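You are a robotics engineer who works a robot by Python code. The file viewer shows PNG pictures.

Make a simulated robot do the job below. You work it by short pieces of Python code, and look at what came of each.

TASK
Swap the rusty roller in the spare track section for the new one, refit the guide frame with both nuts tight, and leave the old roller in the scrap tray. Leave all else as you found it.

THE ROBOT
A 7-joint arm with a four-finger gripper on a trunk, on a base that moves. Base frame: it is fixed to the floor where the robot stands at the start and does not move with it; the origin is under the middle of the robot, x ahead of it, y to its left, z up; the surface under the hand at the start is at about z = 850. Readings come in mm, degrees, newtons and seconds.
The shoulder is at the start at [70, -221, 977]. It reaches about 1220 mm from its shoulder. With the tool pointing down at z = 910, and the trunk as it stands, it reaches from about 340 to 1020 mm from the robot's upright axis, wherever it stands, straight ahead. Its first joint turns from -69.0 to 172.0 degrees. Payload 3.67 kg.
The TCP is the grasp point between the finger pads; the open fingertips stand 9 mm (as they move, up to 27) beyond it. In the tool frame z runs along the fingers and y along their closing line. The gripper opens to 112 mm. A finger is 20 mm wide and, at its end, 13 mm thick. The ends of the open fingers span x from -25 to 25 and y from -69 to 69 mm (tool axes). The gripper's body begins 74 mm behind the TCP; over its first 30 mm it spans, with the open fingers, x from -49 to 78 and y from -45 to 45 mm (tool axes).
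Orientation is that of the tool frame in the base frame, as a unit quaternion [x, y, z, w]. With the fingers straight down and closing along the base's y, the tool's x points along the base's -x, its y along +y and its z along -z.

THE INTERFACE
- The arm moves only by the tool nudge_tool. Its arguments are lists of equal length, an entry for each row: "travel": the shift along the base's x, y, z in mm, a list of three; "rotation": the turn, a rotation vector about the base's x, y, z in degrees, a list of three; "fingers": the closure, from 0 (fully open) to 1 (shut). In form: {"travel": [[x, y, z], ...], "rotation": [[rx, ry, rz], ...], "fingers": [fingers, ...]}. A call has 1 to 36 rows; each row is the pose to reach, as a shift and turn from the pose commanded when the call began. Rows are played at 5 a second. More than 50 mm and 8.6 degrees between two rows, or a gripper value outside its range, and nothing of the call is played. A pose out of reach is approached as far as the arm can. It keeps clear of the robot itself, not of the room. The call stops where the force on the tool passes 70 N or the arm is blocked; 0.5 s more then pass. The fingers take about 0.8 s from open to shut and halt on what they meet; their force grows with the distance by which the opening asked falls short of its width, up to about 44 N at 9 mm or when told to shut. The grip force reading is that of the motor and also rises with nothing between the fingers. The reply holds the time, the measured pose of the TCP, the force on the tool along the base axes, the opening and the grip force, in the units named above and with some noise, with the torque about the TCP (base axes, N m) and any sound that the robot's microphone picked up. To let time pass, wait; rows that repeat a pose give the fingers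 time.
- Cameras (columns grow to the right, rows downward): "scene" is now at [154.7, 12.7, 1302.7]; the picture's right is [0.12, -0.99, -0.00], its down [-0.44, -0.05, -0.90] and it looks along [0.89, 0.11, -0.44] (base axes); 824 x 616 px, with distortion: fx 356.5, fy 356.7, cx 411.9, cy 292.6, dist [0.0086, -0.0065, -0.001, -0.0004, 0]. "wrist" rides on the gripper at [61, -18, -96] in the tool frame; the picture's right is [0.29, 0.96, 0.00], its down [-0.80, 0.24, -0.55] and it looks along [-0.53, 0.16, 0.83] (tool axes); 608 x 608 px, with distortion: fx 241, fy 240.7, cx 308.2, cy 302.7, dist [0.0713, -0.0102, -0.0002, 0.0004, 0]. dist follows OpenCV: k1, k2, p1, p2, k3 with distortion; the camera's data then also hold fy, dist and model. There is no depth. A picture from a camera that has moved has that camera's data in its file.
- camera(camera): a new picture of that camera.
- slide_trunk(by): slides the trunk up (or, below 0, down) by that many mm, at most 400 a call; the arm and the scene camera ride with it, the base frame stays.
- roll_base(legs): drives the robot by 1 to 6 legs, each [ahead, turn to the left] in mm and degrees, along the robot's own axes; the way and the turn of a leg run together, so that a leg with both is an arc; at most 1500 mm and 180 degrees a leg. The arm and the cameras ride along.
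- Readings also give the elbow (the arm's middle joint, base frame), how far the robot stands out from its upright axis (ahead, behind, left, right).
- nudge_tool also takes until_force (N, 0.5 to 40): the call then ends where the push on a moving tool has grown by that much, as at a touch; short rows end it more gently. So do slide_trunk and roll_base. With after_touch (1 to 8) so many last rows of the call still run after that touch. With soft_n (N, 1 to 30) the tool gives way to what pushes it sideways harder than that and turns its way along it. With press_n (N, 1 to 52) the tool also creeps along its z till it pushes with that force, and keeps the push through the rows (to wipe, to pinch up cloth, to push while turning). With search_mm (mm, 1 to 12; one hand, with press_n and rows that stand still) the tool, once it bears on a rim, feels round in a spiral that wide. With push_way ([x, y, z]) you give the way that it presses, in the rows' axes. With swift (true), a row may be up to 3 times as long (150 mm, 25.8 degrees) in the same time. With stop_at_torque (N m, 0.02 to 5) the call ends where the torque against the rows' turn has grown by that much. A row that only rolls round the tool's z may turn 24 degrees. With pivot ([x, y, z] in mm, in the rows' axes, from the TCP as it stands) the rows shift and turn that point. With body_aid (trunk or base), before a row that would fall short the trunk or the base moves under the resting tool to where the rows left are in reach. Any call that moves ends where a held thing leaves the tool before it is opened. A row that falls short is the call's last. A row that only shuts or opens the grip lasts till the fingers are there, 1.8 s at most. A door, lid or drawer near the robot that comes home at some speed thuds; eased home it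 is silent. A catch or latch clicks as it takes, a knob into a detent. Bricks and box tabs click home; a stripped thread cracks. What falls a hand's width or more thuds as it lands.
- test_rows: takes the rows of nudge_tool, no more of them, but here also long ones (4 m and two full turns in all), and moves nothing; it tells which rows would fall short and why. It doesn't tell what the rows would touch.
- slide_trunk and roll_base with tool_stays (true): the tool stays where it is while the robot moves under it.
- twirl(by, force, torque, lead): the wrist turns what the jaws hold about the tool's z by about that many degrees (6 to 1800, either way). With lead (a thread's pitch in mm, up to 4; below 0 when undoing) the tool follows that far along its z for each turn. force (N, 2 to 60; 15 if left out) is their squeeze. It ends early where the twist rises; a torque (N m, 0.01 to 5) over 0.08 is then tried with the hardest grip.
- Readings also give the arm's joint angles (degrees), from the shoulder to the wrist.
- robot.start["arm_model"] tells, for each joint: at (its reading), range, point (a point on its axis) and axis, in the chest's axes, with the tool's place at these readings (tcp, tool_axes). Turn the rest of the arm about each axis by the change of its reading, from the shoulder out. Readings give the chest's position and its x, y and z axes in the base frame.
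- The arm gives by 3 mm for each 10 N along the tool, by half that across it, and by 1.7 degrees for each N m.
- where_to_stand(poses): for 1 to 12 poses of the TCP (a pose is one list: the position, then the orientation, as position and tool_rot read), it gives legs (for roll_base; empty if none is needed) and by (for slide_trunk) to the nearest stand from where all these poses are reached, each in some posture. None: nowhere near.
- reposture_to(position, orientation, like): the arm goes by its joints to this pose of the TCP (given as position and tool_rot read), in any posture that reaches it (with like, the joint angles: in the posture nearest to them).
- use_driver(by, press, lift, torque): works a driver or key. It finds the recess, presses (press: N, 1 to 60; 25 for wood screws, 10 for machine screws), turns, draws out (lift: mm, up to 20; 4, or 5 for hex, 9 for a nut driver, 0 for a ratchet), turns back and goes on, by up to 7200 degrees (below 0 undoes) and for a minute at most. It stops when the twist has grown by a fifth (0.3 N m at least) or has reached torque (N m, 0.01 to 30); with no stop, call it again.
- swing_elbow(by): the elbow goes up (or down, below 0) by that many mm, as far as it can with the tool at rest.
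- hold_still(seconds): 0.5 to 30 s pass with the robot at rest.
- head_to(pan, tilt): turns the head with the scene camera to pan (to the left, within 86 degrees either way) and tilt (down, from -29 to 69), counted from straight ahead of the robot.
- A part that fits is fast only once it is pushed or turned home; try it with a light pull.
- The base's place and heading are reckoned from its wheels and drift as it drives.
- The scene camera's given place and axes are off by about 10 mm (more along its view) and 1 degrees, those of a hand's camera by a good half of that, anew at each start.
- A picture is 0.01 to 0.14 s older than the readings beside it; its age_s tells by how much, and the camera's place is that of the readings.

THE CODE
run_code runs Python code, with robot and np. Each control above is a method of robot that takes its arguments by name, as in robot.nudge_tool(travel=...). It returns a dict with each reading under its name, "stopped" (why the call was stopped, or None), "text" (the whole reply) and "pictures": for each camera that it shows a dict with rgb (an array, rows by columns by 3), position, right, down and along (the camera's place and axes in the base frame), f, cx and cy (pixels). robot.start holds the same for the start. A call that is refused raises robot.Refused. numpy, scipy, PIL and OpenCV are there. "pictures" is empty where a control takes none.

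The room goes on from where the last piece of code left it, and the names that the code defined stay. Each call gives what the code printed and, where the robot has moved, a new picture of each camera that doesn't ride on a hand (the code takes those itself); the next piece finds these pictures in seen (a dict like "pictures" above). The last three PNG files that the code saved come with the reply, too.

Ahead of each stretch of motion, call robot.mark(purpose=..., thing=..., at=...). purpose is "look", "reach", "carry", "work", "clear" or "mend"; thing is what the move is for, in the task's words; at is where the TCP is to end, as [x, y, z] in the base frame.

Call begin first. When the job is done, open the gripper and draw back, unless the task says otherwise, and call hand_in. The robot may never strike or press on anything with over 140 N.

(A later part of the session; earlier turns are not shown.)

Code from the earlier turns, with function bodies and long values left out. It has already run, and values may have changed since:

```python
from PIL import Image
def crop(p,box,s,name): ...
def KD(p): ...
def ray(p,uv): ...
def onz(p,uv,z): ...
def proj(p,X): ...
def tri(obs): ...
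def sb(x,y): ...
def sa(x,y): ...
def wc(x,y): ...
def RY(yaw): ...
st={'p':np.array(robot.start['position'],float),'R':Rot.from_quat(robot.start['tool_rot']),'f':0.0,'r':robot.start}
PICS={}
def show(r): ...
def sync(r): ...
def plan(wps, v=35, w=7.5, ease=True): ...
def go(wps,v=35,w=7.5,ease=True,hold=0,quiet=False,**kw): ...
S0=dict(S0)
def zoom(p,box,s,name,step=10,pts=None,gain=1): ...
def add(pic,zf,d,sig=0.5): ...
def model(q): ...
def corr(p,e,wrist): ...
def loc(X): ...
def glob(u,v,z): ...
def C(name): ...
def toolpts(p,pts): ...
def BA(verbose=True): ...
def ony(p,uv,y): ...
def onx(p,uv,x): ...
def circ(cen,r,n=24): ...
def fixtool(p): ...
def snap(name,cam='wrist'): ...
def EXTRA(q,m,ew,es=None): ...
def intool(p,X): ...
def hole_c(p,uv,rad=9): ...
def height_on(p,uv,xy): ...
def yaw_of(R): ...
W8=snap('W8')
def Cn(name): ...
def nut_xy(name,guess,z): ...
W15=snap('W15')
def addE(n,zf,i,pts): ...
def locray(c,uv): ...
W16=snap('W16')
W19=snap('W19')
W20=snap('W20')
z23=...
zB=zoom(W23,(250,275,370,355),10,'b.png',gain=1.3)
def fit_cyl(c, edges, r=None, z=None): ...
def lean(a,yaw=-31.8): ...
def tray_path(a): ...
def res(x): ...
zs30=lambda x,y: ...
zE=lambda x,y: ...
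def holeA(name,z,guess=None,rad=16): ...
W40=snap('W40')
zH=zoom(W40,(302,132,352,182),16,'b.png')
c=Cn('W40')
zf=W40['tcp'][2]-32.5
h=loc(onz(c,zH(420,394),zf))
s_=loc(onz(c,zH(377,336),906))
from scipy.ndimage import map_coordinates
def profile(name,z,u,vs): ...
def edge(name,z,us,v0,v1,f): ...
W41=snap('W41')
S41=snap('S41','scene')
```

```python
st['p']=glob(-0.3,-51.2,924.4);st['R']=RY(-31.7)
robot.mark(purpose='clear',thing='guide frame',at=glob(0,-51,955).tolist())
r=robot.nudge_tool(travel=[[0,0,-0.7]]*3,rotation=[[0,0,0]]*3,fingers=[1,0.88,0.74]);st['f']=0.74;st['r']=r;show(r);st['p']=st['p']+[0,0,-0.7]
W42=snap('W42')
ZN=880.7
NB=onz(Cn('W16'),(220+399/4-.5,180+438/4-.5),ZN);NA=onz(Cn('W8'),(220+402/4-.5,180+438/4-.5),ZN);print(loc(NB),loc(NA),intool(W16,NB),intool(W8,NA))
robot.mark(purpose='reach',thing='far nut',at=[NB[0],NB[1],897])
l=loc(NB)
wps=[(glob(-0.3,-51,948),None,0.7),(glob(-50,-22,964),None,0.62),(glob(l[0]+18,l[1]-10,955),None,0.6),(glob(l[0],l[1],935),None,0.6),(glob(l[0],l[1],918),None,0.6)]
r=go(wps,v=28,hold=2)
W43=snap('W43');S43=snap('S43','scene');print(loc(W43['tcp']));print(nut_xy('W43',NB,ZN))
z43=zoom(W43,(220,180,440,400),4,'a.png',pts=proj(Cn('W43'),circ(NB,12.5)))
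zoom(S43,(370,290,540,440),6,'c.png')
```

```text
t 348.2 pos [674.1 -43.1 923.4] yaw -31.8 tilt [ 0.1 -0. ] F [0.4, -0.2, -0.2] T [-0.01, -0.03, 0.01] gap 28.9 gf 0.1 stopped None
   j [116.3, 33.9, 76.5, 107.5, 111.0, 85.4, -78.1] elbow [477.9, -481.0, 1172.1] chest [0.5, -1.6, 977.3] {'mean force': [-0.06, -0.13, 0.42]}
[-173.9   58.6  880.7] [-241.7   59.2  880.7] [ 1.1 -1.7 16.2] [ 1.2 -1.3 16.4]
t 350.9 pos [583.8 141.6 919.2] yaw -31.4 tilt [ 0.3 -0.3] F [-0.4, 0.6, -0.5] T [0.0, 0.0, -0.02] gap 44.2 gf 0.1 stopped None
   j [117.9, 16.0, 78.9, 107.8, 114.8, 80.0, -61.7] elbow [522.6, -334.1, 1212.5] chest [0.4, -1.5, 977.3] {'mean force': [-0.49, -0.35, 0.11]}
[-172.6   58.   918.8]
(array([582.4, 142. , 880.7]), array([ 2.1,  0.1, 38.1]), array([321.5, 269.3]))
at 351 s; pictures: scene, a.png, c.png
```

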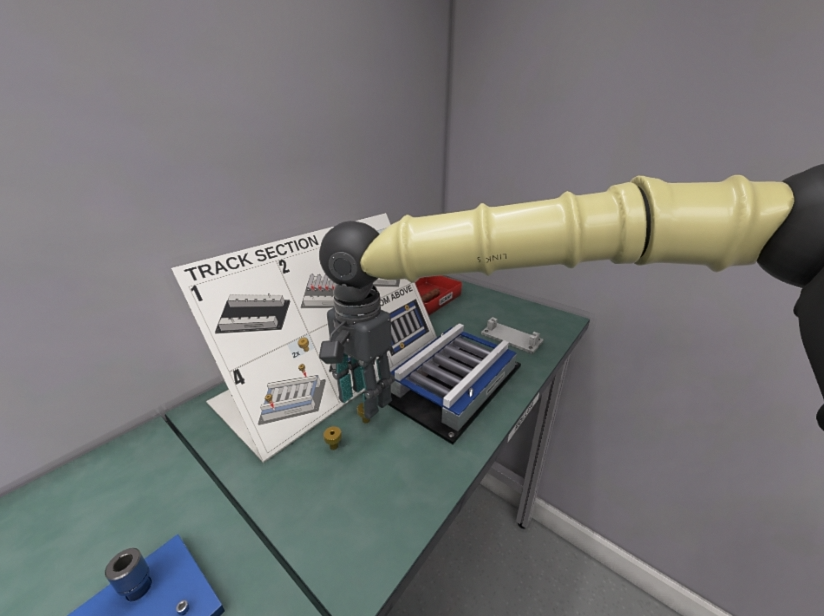

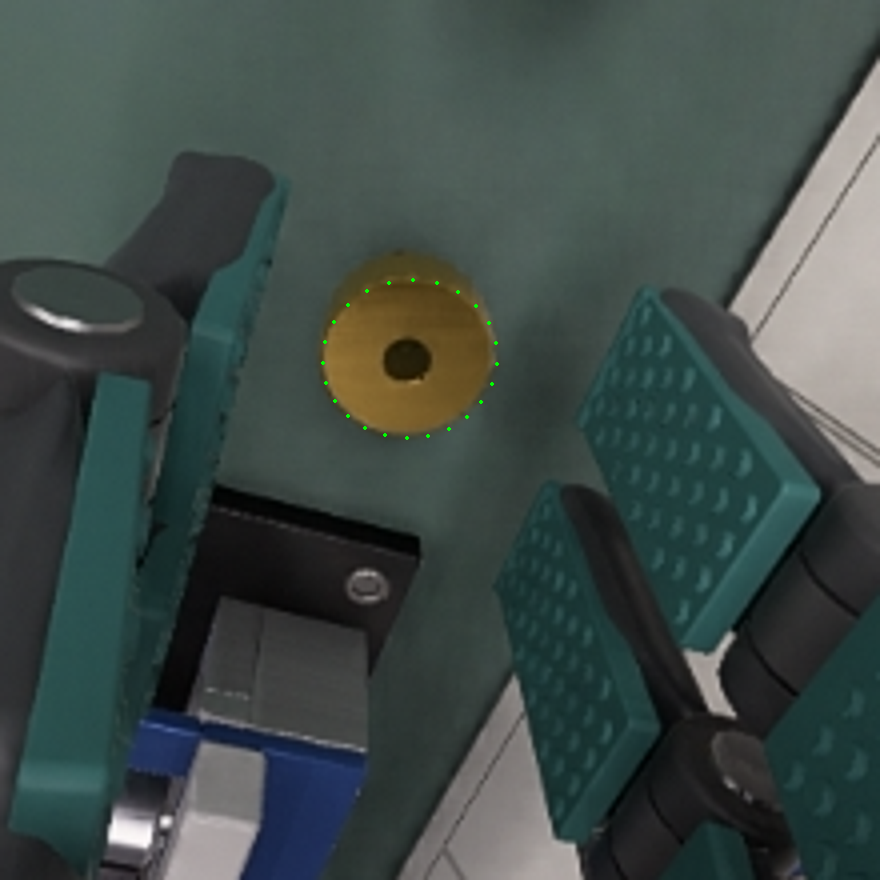

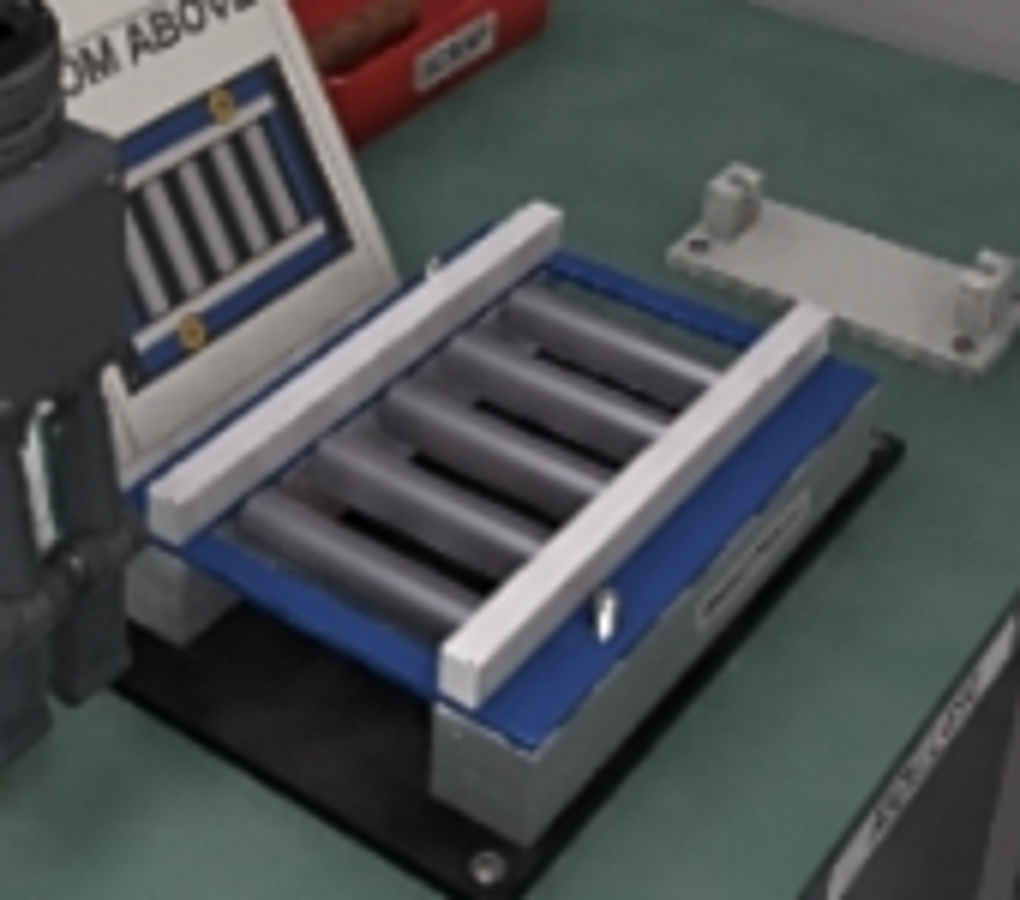

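```python
l=loc(st['p'])
r=go([(glob(l[0]-1.3,l[1]+0.7,897.3),RY(-31.8),0.70)],v=7,until_force=5)
W44=snap('W44');o=nut_xy('W44',NB,ZN);print(loc(W44['tcp']),o)
dx,dy=o[1][0]-1.0,o[1][1]+0.7;print(dx,dy)
if not r['stopped'] and max(abs(dx),abs(dy))<2:
    d=(st['R'].apply([dx,dy,0])*0.8).tolist()
    r=robot.nudge_tool(travel=[d]*5,rotation=[[0,0,0]]*5,fingers=[0.73,0.77,0.82,1,1]);st['f']=1;st['r']=r;show(r);st['p']=st['p']+d
    W45=snap('W45');print(nut_xy('W45',NB,ZN))
    zoom(W45,(260,220,380,340),8,'a.png',gain=1.3);zoom(W15,(260,220,380,340),8,'b.png',gain=1.3)
```

```text
t 352.6 pos [582.1 142.1 897.5] yaw -31.6 tilt [ 0.2 -0.2] F [-0.2, 0.5, 0.4] T [-0.01, 0.0, 0.04] gap 33.5 gf 0.0 stopped None
   j [116.3, 15.8, 78.3, 108.4, 113.0, 78.9, -60.8] elbow [531.7, -325.7, 1200.2] chest [0.5, -1.4, 977.6] {}
[-175.    59.7  896.7] (array([581.3, 142.5, 880.7]), array([ 0.8, -1.6, 16. ]), array([319.2, 289.8]))
-0.18315880511687455 -0.9163769454856796
t 354.4 pos [583.6 143.2 898. ] yaw -31.6 tilt [-0.  -0.1] F [0.2, 1.0, 0.2] T [0.02, 0.03, -0.02] gap 23.4 gf 42.4 stopped None
   j [116.2, 15.9, 78.4, 108.5, 113.0, 78.9, -60.8] elbow [530.3, -329.4, 1196.1] chest [0.5, -1.4, 977.6] {'mean force': [-0.06, 0.18, 0.61]}
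(array([581.4, 143.1, 880.7]), array([ 1. , -0.8, 16.6]), array([321. , 289.2]))
at 354 s; pictures: scene, a.png, b.png
```

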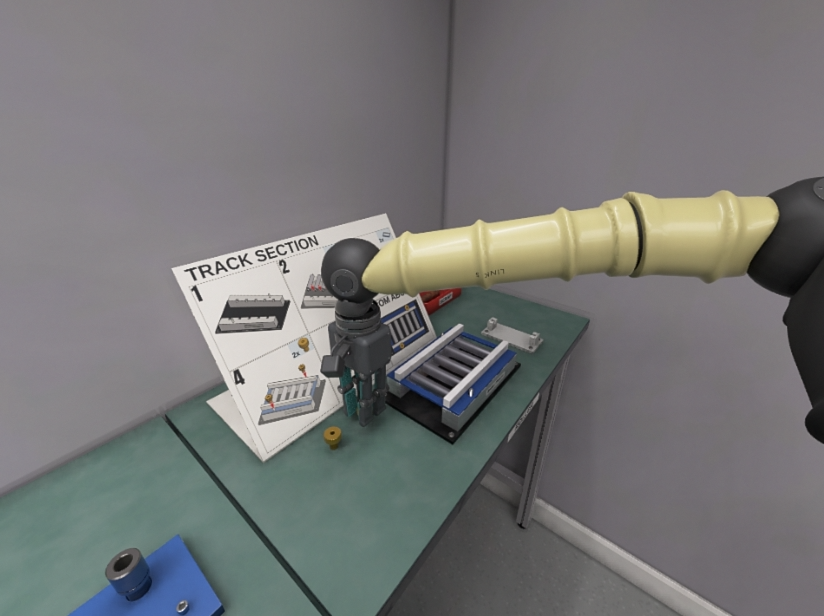

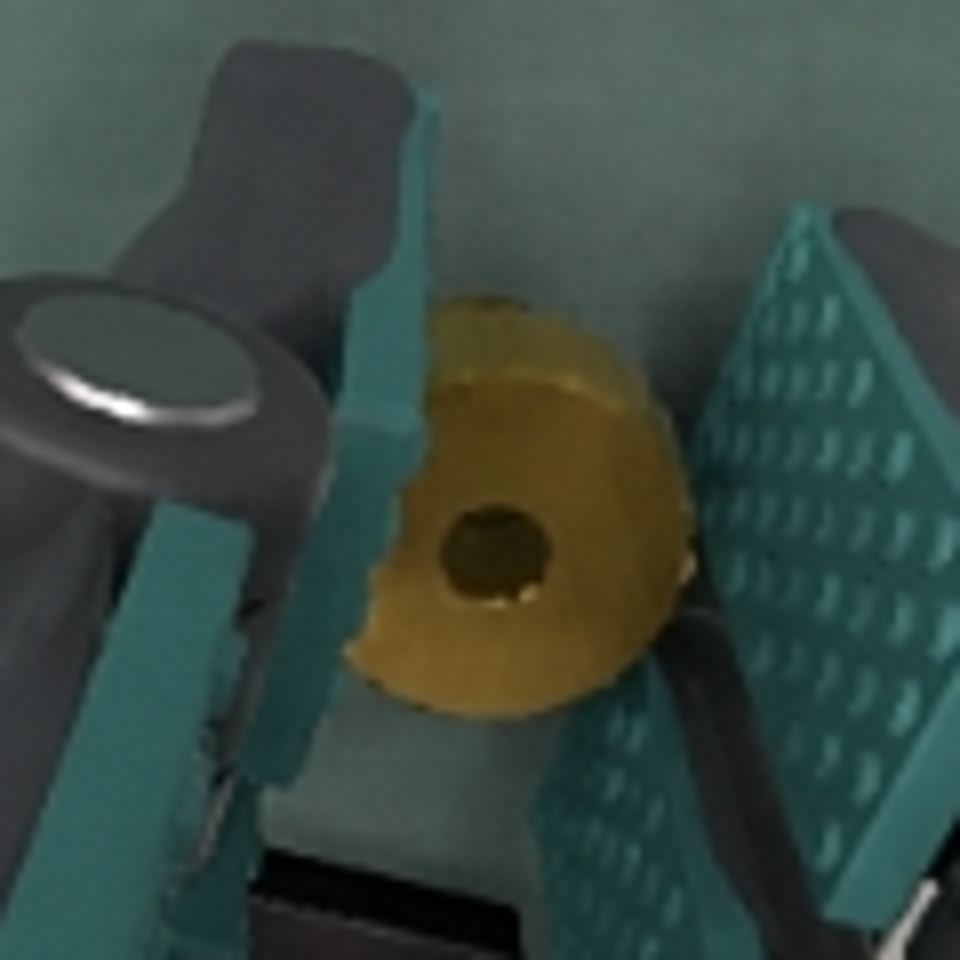

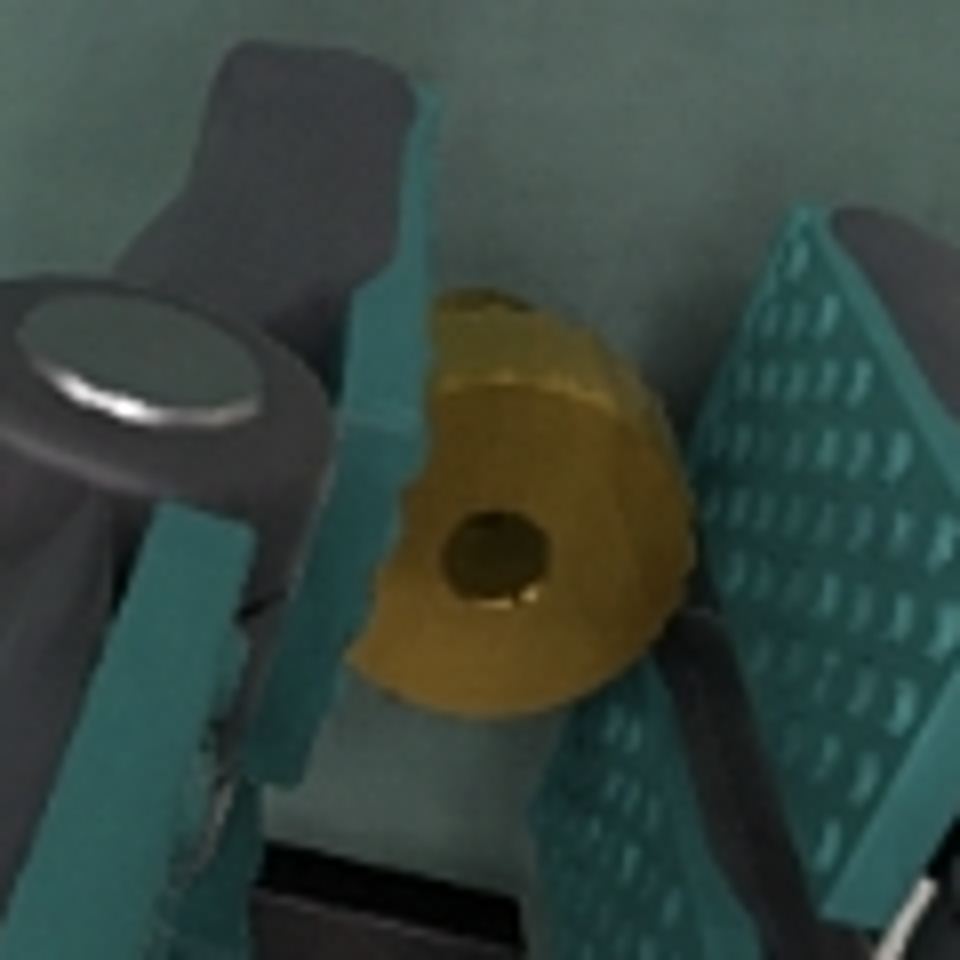

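```python
robot.mark(purpose='carry',thing='far nut',at=glob(54.2,66,943).tolist())
l=loc(st['p'])
wps=[(glob(l[0],l[1],935),None,1),(glob(-145,61,975),None,1),(glob(25,65,980),None,1),(glob(54.5,66,968),RY(-31.8),1)]
r=go(wps,v=26,hold=2)
W46=snap('W46');S46=snap('S46','scene');print(loc(W46['tcp']))
z46=zoom(W46,(275,220,375,330),10,'a.png',gain=1.3,pts=proj(Cn('W46'),circ(glob(54.4,66.1,906),2,8)+circ(glob(54.4,66.1,891.7),4,12)))
zoom(S46,(420,295,470,345),16,'b.png')
```

```text
t 357.6 pos [782.6  29.6 968.9] yaw -31.4 tilt [-0.1 -0.2] F [-0.4, 0.5, -0.7] T [-0.01, -0.03, -0.04] gap 23.4 gf 42.0 stopped None
   j [115.0, 21.2, 77.7, 85.5, 113.2, 89.3, -86.9] elbow [525.7, -375.0, 1181.2] chest [0.5, -1.5, 977.6] {'mean force': [0.44, 0.51, -0.72]}
[ 55.8  68.  968.8]
at 358 s; pictures: scene, a.png, b.png
```

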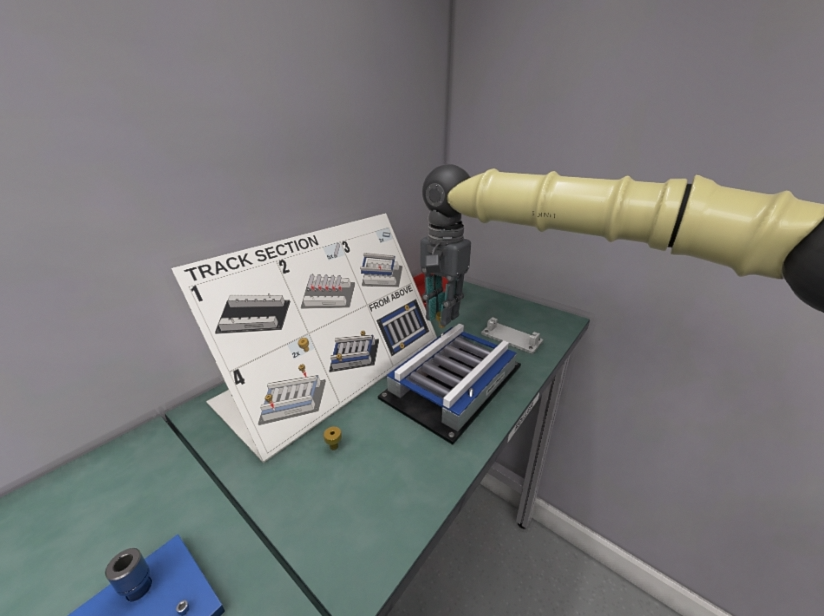

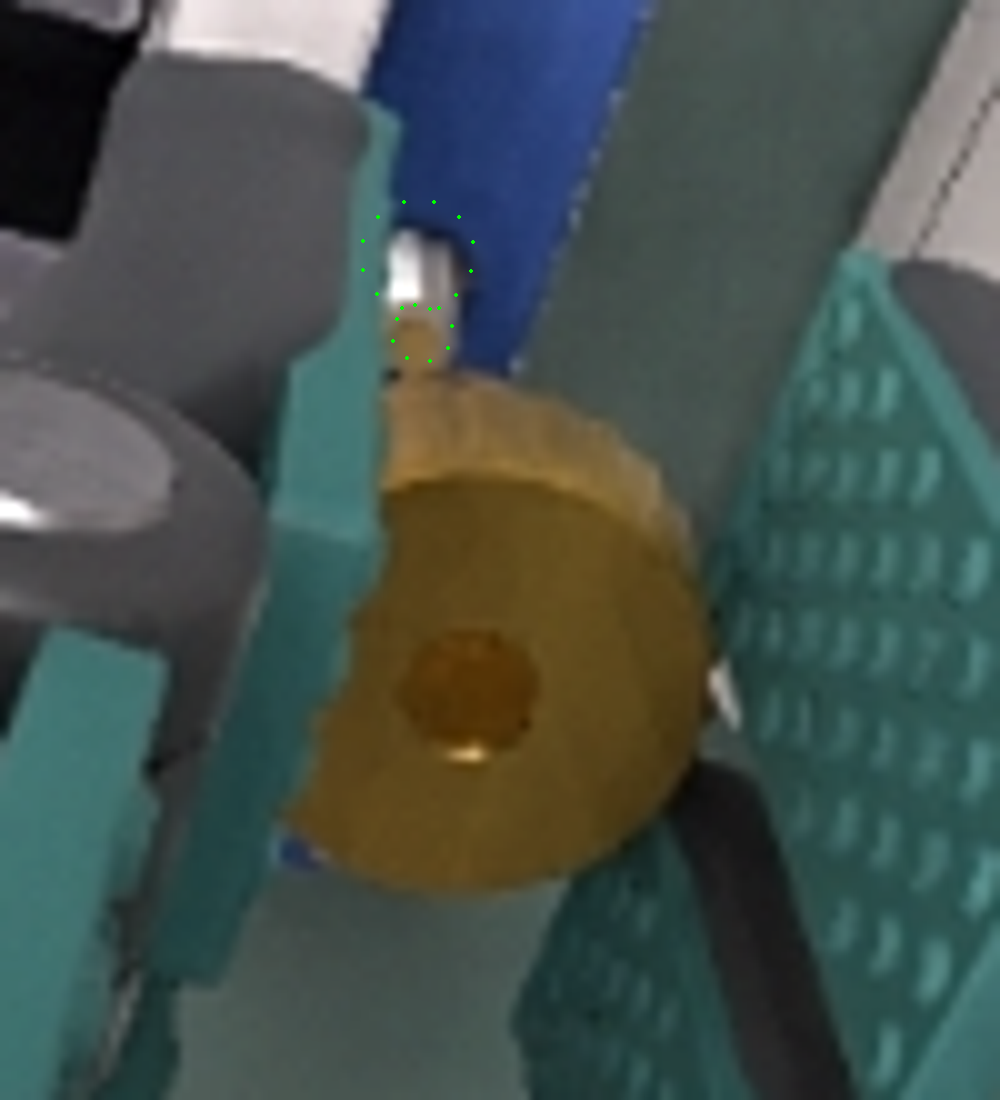

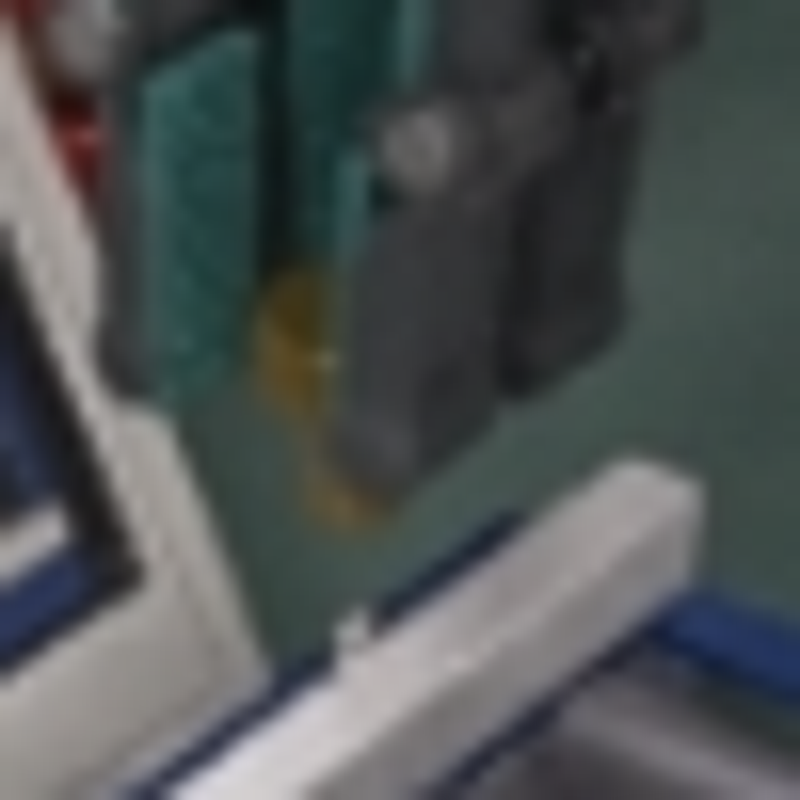

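```python
c=Cn('W23');b=onz(c,zB(207,535),890);print('stud A top',height_on(c,zB(180,672),b))
b=onz(c,z23(1120,530),890);print('stud B top',height_on(c,z23(1180,537),b))
c=Cn('W46')
for z in (904,905,906):
    X=onz(c,z46(417,342),z);print(z,loc(X),intool(W46,X))
X=onz(c,z46(420,272),891.7);print(loc(X),intool(W46,X))
# where the nut's foot lies in the tool frame (far rim of foot, radius ~6)
for n,p in [('W45',(260+490/8-.5,220+296/8-.5)),('W15',(260+487/8-.5,220+288/8-.5))]:
    cc=Cn(n);o,d=ray(cc,p);Ri=PICS[n]['R'].inv();o=Ri.apply(o-PICS[n]['tcp']);d=Ri.apply(d);print(n,o+d*(46.5-o[2])/d[2],o)
```

```text
stud A top [619.6 -26.4 905.7]
stud B top [781.6  28.7 904.2]
904 [ 55.8  66.2 904. ] [ 0.2 -1.7 64.8]
905 [ 55.4  66.1 905. ] [ 0.5 -1.9 63.8]
906 [ 55.1  65.9 906. ] [ 0.9 -2.  62.8]
[ 55.5  66.6 891.7] [ 0.6 -1.3 77.1]
W45 [ 6.1 -1.3 46.5] [ 57.7 -24.2 -88.3]
W15 [ 6.7 -1.7 46.5] [ 57.7 -24.2 -88.3]
at 358 s; pictures: none, as the robot has not moved
```

```python
l=loc(st['p'])
r=go([(glob(l[0],l[1]-1.1,957),None,1),(glob(l[0],l[1]-1.1,938),None,1)],v=3,until_force=4,ease=False)
W47=snap('W47');S47=snap('S47','scene');print(loc(W47['tcp']),nut_xy('W47',W47['tcp']-[0,0,16.5],W47['tcp'][2]-16.5))
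zoom(W47,(275,220,375,330),9,'a.png',gain=1.3)
zoom(S47,(420,295,470,345),16,'b.png')
```

```text
t: 359.8
position: [781.6, 28.1, 952.8]
tool_rot: [0.271, 0.963, -0.002, -0.001]
force: [-1.9, 1.1, 0.3]
wrist_torque: [0.02, 0.06, 0.0]
finger_gap: 23.4
grasp_force: 42.0
joint angles: [114.2, 21.6, 77.2, 86.4, 112.6, 88.3, -86.6]
elbow: [526.0, -380.3, 1172.0]
joints allow a turn about the tool's z of: [290.0, -90.0]
trunk travel left (down, up): [-427.0, 413.0]
robot x, y, heading: [-1.1, -1.7, 0.3]
stands out: [838.0, 280.0, 300.0, 467.0]
chest position: [0.4, -1.5, 977.6]
chest axes: [[1.0, 0.0, -0.0001], [0.0, 1.0, 0.0003], [0.0001, -0.0003, 1.0]]
head pan, tilt: [7.1, 26.3]
stopped in row 8: the force on the tool changed by as much as was asked; the commanded pose now lies on the row's line, as far along as the tool got
t 359.8 pos [781.6  28.1 952.8] yaw -31.4 tilt [-0.2 -0.2] F [-1.9, 1.1, 0.3] T [0.02, 0.06, 0.0] gap 23.4 gf 42.0 stopped stopped in row 8: the force on the tool changed by as much as was asked; the commanded pose now lies on the row's line, as far along as the tool got
   j [114.2, 21.6, 77.2, 86.4, 112.6, 88.3, -86.6] elbow [526.0, -380.3, 1172.0] chest [0.4, -1.5, 977.6] {}
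[ 55.3  66.5 952.9] (array([780.7,  28. , 936.4]), array([ 1.2, -0.9, 16.5]), array([320.9, 289.1]))
at 360 s; pictures: scene, a.png, b.png
```

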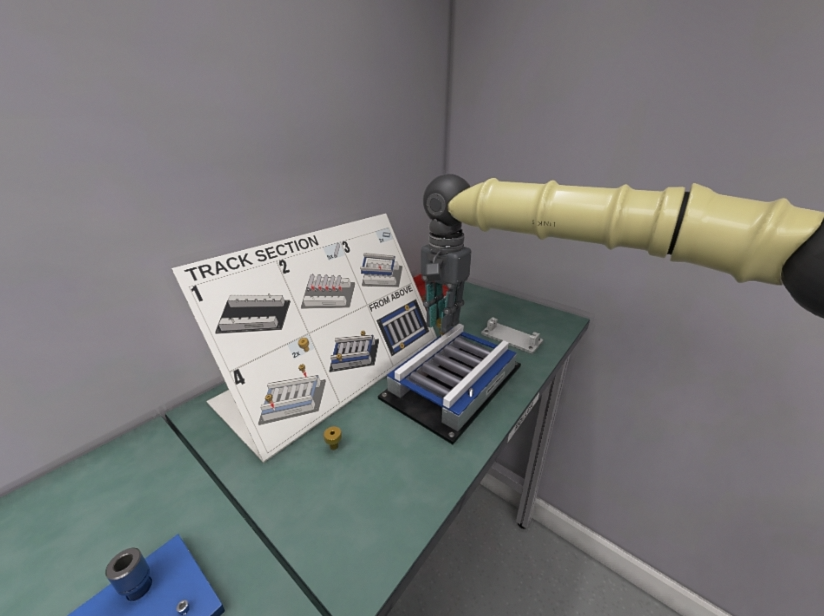

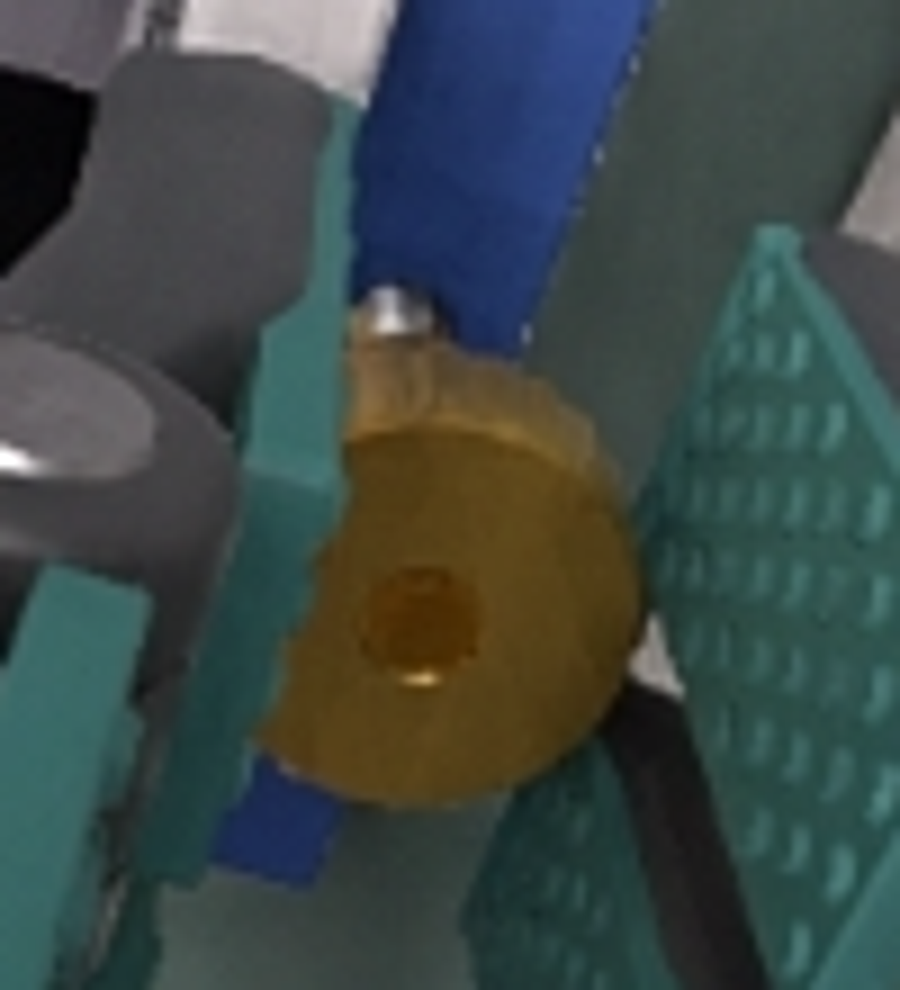

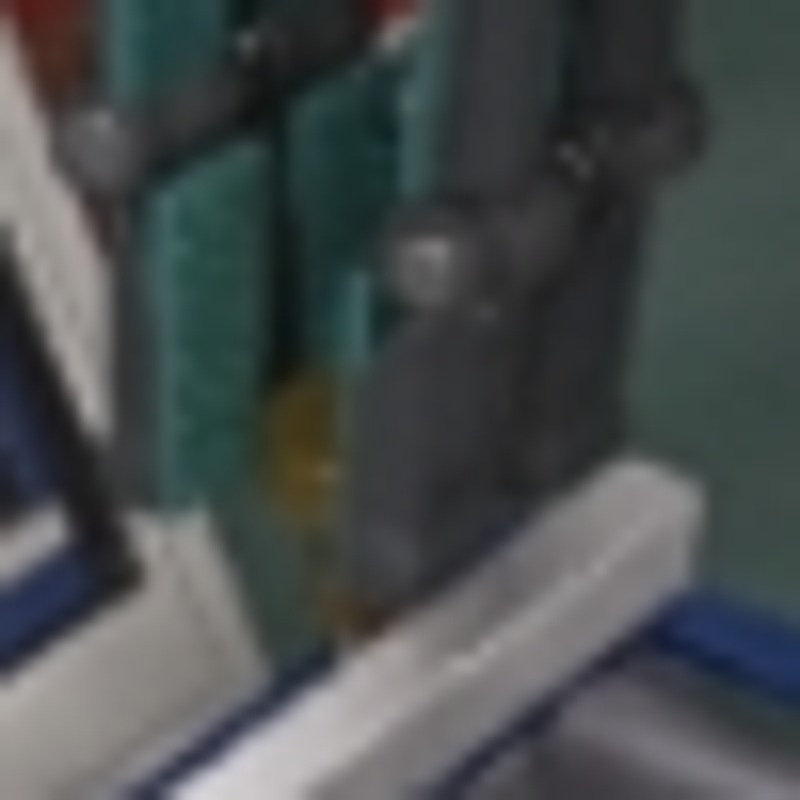

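```python
l=loc(st['p']);print(l)
r=go([(glob(l[0]-0.9,l[1],l[2]),None,1),(glob(l[0]-0.9,l[1],938),None,1)],v=2,until_force=6,ease=False)
W48=snap('W48');S48=snap('S48','scene');print(loc(W48['tcp']),nut_xy('W48',W48['tcp']-[0,0,16.5],W48['tcp'][2]-16.5))
zoom(W48,(275,220,375,330),9,'a.png',gain=1.3)
zoom(S48,(420,295,470,345),16,'b.png')
```

```text
[ 54.8  66.2 952.8]
t: 361.9
position: [781.2, 27.0, 944.8]
tool_rot: [0.271, 0.963, -0.001, -0.001]
force: [-0.1, 1.3, 1.0]
wrist_torque: [0.06, -0.02, 0.0]
finger_gap: 23.4
grasp_force: 41.8
joint angles: [113.9, 21.8, 77.0, 87.0, 112.3, 87.7, -86.3]
elbow: [528.7, -382.9, 1172.1]
joints allow a turn about the tool's z of: [290.0, -90.0]
trunk travel left (down, up): [-427.0, 413.0]
robot x, y, heading: [-1.1, -1.7, 0.3]
stands out: [836.0, 280.0, 300.0, 469.0]
chest position: [0.5, -1.4, 977.5]
chest axes: [[1.0, 0.0, -0.0002], [0.0, 1.0, 0.0001], [0.0002, -0.0001, 1.0]]
head pan, tilt: [7.1, 26.3]
stopped in row 8: the force on the tool changed by as much as was asked; the commanded pose now lies on the row's line, as far along as the tool got
t 361.9 pos [781.2  27.  944.8] yaw -31.4 tilt [-0.1 -0.1] F [-0.1, 1.3, 1.0] T [0.06, -0.02, 0.0] gap 23.4 gf 41.8 stopped stopped in row 8: the force on the tool changed by as much as was asked; the commanded pose now lies on the row's line, as far along as the tool got
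   j [113.9, 21.8, 77.0, 87.0, 112.3, 87.7, -86.3] elbow [528.7, -382.9, 1172.1] chest [0.5, -1.4, 977.5] {}
[ 55.3  65.3 944.2] (array([779.9,  27.2, 927.7]), array([ 1.5, -0.8, 16.5]), array([321.2, 288.6]))
at 362 s; pictures: scene, a.png, b.png
```

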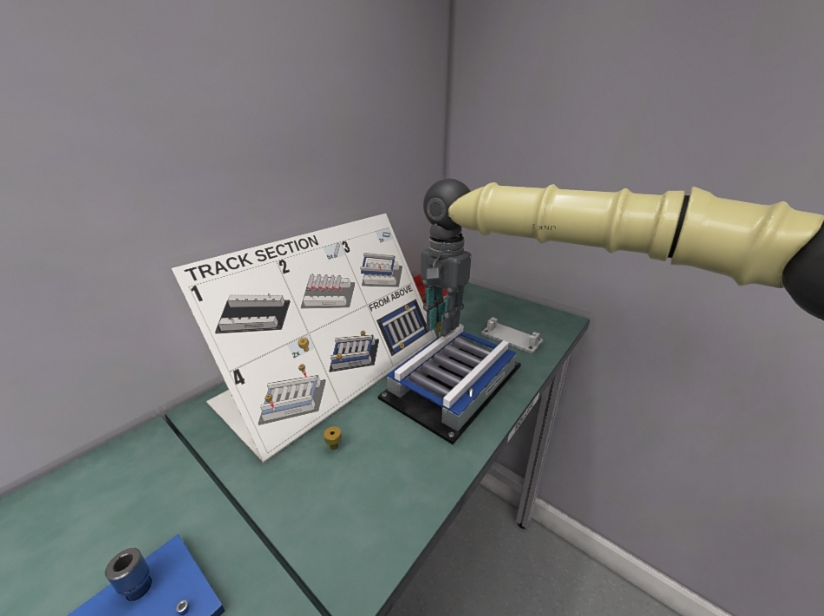

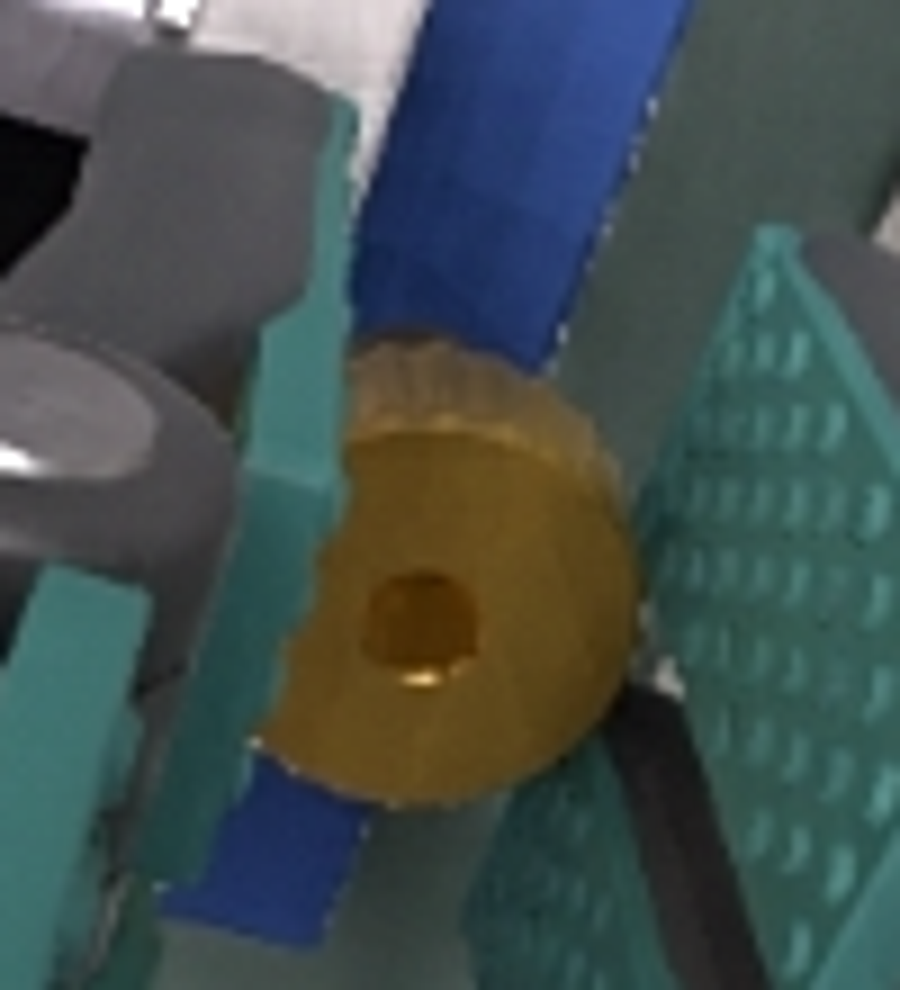

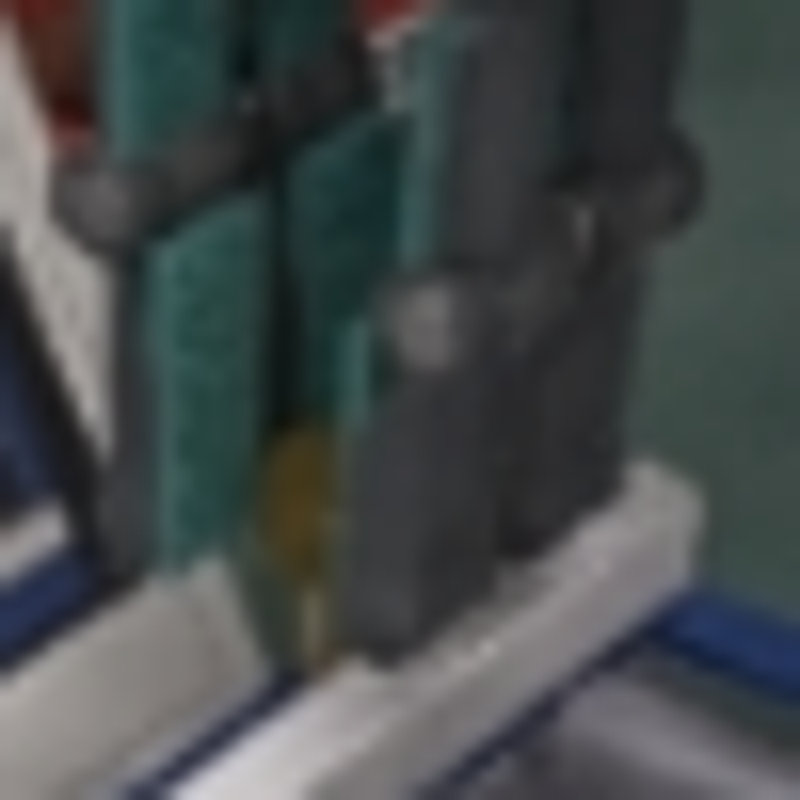

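```python
robot.mark(purpose='work',thing='far nut',at=glob(54.5,66,940).tolist())
r=robot.twirl(by=1800,force=20,torque=0.6,lead=1.0)
print(r['text']);sync(r);show(r)
W49=snap('W49');S49=snap('S49','scene');print(loc(W49['tcp']))
c=Cn('W49');uv=hole_c(c,proj(c,glob(54.4,66,925))[0]);X=height_on(c,uv,glob(54.4,66,925));print(loc(X),intool(W49,X))
zoom(W49,(220,180,440,400),4,'a.png',gain=1.3)
zoom(S49,(420,295,470,345),16,'b.png')
```

```text
t: 425.3
position: [780.2, 28.4, 942.4]
tool_rot: [-0.48, 0.877, 0.008, 0.005]
force: [0.1, -0.8, 0.7]
mean force: [-0.12, -0.44, 0.17]
wrist_torque: [0.02, 0.01, 0.03]
finger_gap: 34.9
grasp_force: 0.1
joint angles: [137.6, 7.5, 39.0, 87.3, 147.2, 63.9, 165.4]
elbow: [443.3, -266.0, 1337.1]
trunk travel left (down, up): [-427.0, 413.0]
robot x, y, heading: [-1.1, -1.7, 0.3]
stands out: [847.0, 280.0, 300.0, 354.0]
chest position: [0.5, -1.4, 977.1]
chest axes: [[1.0, 0.0, -0.0002], [0.0, 1.0, 0.0002], [0.0002, -0.0002, 1.0]]
head pan, tilt: [7.1, 26.3]
fingers rolled: 1350.0
strokes: 8
t 425.3 pos [780.2  28.4 942.4] yaw 57.4 tilt [0.1 1.1] F [0.1, -0.8, 0.7] T [0.02, 0.01, 0.03] gap 34.9 gf 0.1 stopped None
   j [137.6, 7.5, 39.0, 87.3, 147.2, 63.9, 165.4] elbow [443.3, -266.0, 1337.1] chest [0.5, -1.4, 977.1] {'mean force': [-0.12, -0.44, 0.17]}
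[ 53.2  66.9 941.7]
[ 53.7  65.7 923.5] [ 1.4 -0.7 18.1]
at 425 s; pictures: scene, a.png, b.png
```

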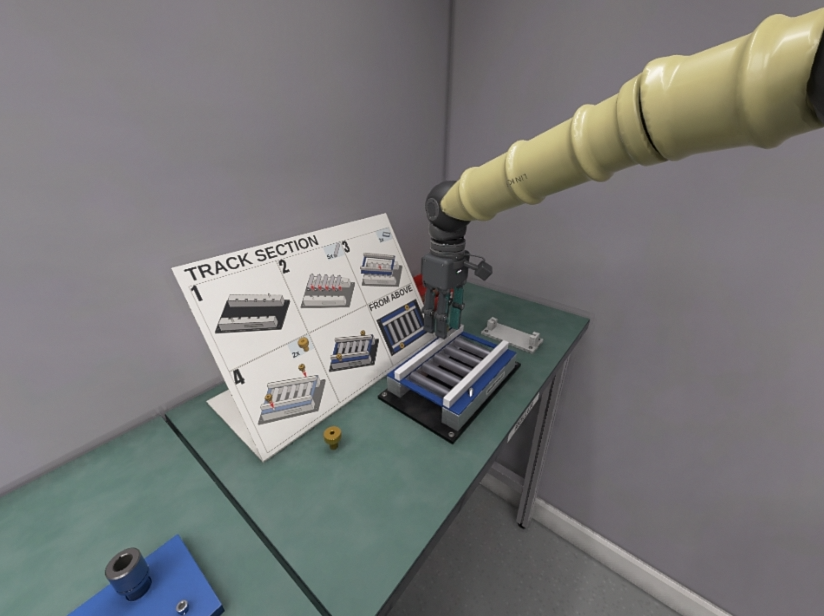

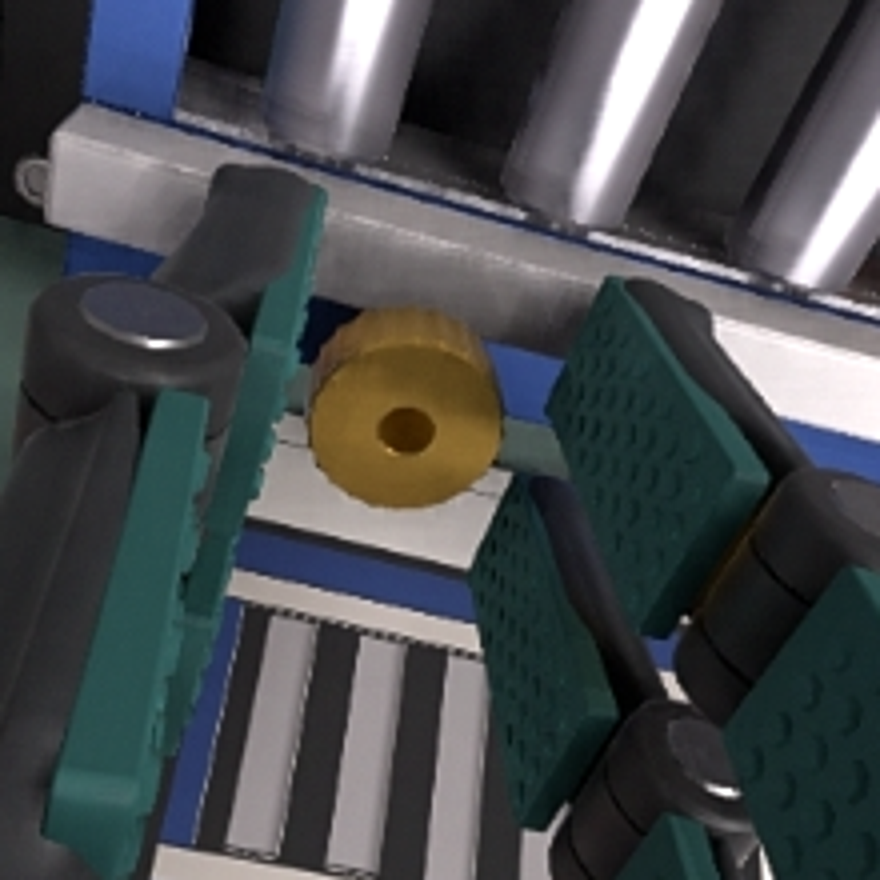

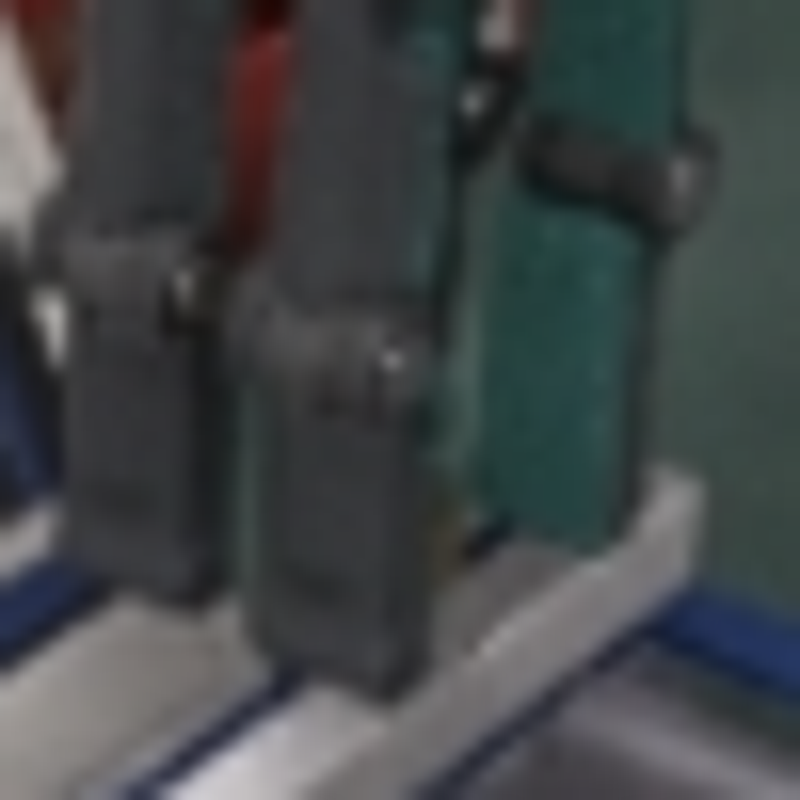

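```python
r=robot.twirl(by=900,force=20,torque=0.6,lead=1.0)
print(r['text']);sync(r);show(r)
W50=snap('W50');S50=snap('S50','scene');print(loc(W50['tcp']))
c=Cn('W50');uv=hole_c(c,proj(c,glob(54.4,66,923))[0]);X=height_on(c,uv,glob(54.4,66,925));print(loc(X),intool(W50,X))
zoom(W50,(220,180,440,400),4,'a.png',gain=1.3)
zoom(S50,(420,295,470,345),16,'b.png')
```

```text
t: 447.5
position: [780.8, 26.4, 940.2]
tool_rot: [0.771, -0.636, -0.007, -0.009]
force: [0.1, 0.7, -0.7]
mean force: [-0.58, 0.41, 0.34]
wrist_torque: [0.0, -0.01, 0.01]
finger_gap: 35.1
grasp_force: 0.0
joint angles: [132.6, 13.0, 48.0, 87.6, 136.9, 68.3, 128.4]
elbow: [465.9, -310.0, 1307.9]
trunk travel left (down, up): [-426.0, 414.0]
robot x, y, heading: [-1.1, -1.7, 0.3]
stands out: [845.0, 280.0, 300.0, 405.0]
chest position: [0.5, -1.5, 977.1]
chest axes: [[1.0, 0.0, -0.0002], [0.0, 1.0, 0.0002], [0.0002, -0.0002, 1.0]]
head pan, tilt: [7.1, 26.3]
fingers rolled: 130.0
strokes: 3
stopped: it turns too hard, or the strokes slip, at about 0.36 N m
t 447.5 pos [780.8  26.4 940.2] yaw -259.0 tilt [0.  1.3] F [0.1, 0.7, -0.7] T [0.0, -0.01, 0.01] gap 35.1 gf 0.0 stopped it turns too hard, or the strokes slip, at about 0.36 N m
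   j [132.6, 13.0, 48.0, 87.6, 136.9, 68.3, 128.4] elbow [465.9, -310.0, 1307.9] chest [0.5, -1.5, 977.1] {'mean force': [-0.58, 0.41, 0.34]}
[ 55.4  66.1 942.2]
[ 54.6  66.4 922.1] [-0.4  0.5 20.1]
at 448 s; pictures: scene, a.png, b.png
```

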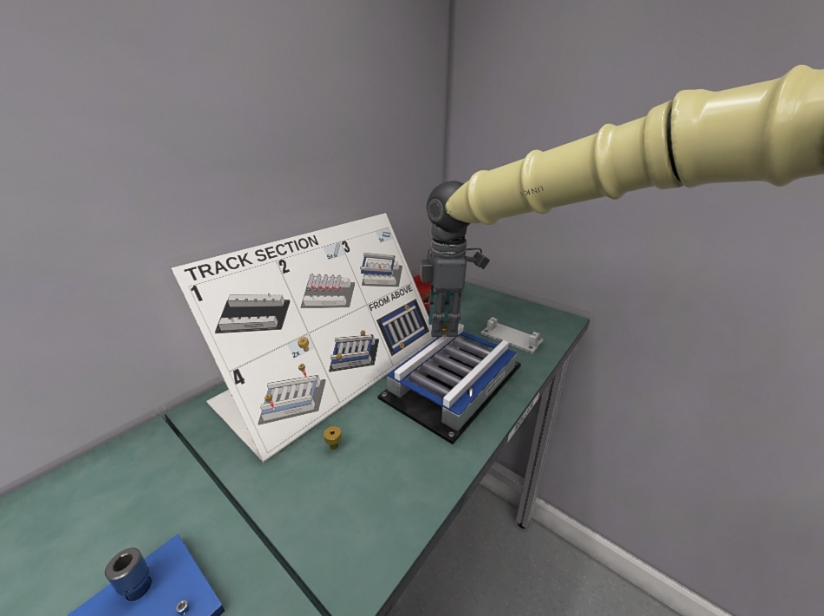

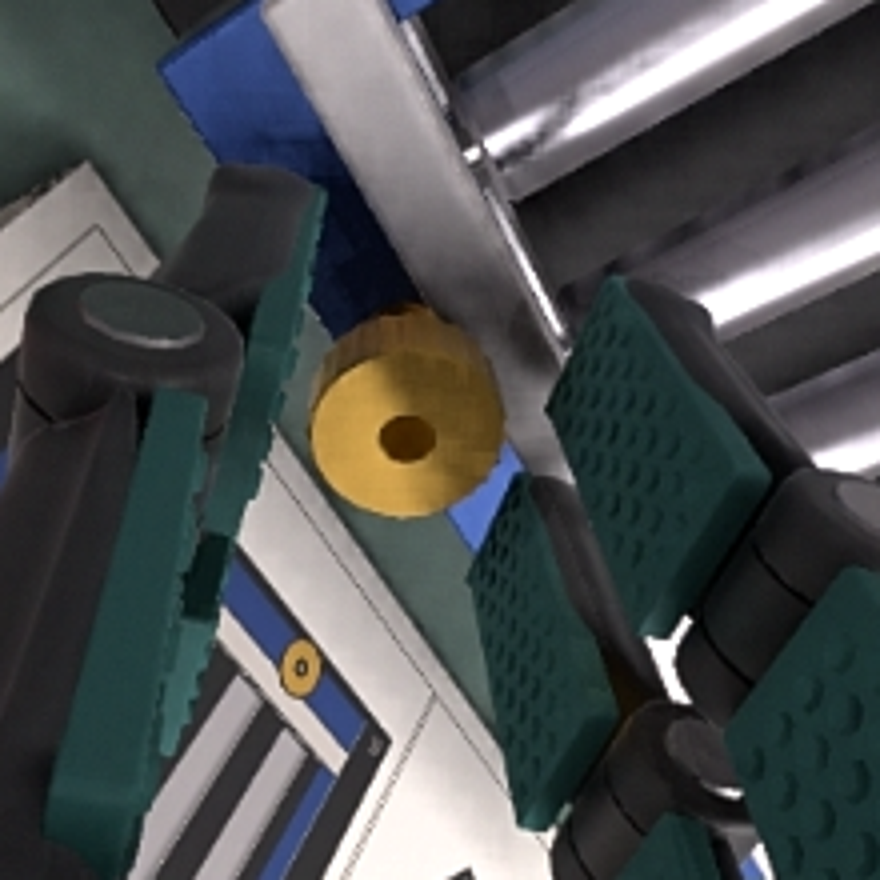

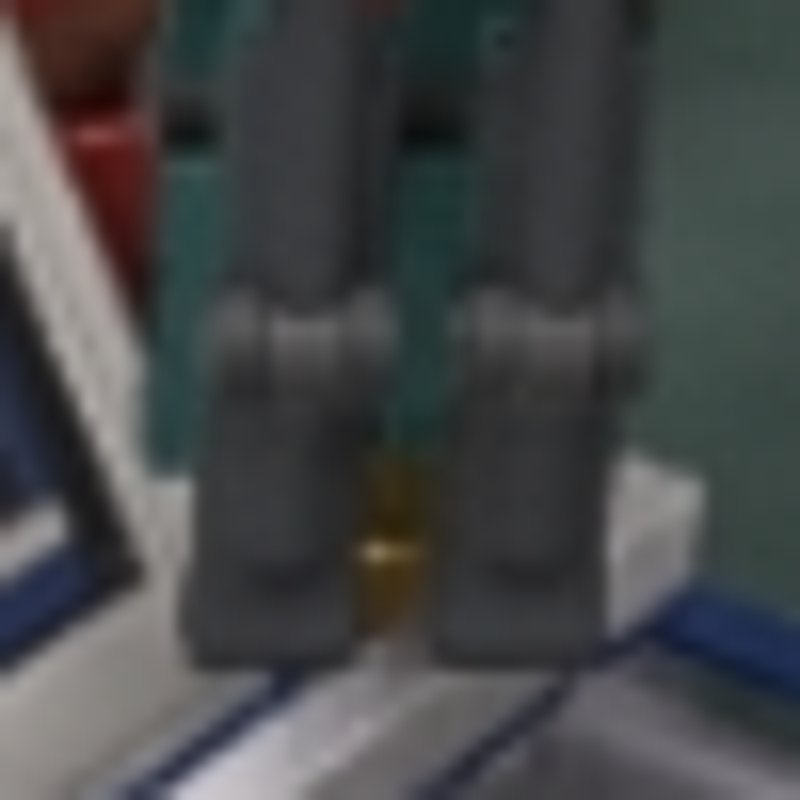

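```python
st['f']=0.68;st['p']=glob(54.8,65.6,941.2);st['R']=W50['R']
robot.mark(purpose='clear',thing='far nut',at=glob(54.8,65.6,965).tolist())
l=loc(NA)
robot.mark(purpose='reach',thing='near nut',at=[NA[0],NA[1],897])
wps=[(glob(54.8,65.6,962),None,0.62),(glob(15,58,978),RY(-245),0.6),(glob(-190,52,968),RY(-180),0.6),(glob(l[0],l[1],940),RY(-163),0.6),(glob(l[0],l[1],918),RY(-160),0.6)]
t=robot.test_rows(**plan(wps,v=28)[0])['text'];print(t)
if 'every row' in t:
    r=go(wps,v=28,hold=2)
    W51=snap('W51');S51=snap('S51','scene');print(loc(W51['tcp']));print(nut_xy('W51',NA,ZN))
    z51=zoom(W51,(220,180,440,400),4,'a.png',pts=proj(Cn('W51'),circ(NA,12.5)))
    ims=[Image.fromarray(p['rgb']).crop((425,310,465,350)).resize((560,560),Image.BICUBIC) for p in (S0,S51)]
    im=Image.new('RGB',(1120,560));[im.paste(a,(560*i,0)) for i,a in enumerate(ims)];im.save('b.png')
```

```text
every row is in reach
t 451.2 pos [525.9 176.1 918.1] yaw -159.9 tilt [-0.1  0.3] F [0.2, 0.4, 0.1] T [-0.01, -0.01, -0.04] gap 44.6 gf 0.1 stopped None
   j [128.6, 10.1, 71.5, 111.2, 123.9, 68.9, 68.2] elbow [482.0, -280.1, 1290.7] chest [0.3, -1.4, 977.1] {'mean force': [0.08, 0.67, -0.11]}
[-242.8   60.   920. ]
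(array([526.3, 180.3, 880.7]), array([ 1.1, -0.1, 39.3]), array([320.4, 269.7]))
at 451 s; pictures: scene, a.png, b.png
```

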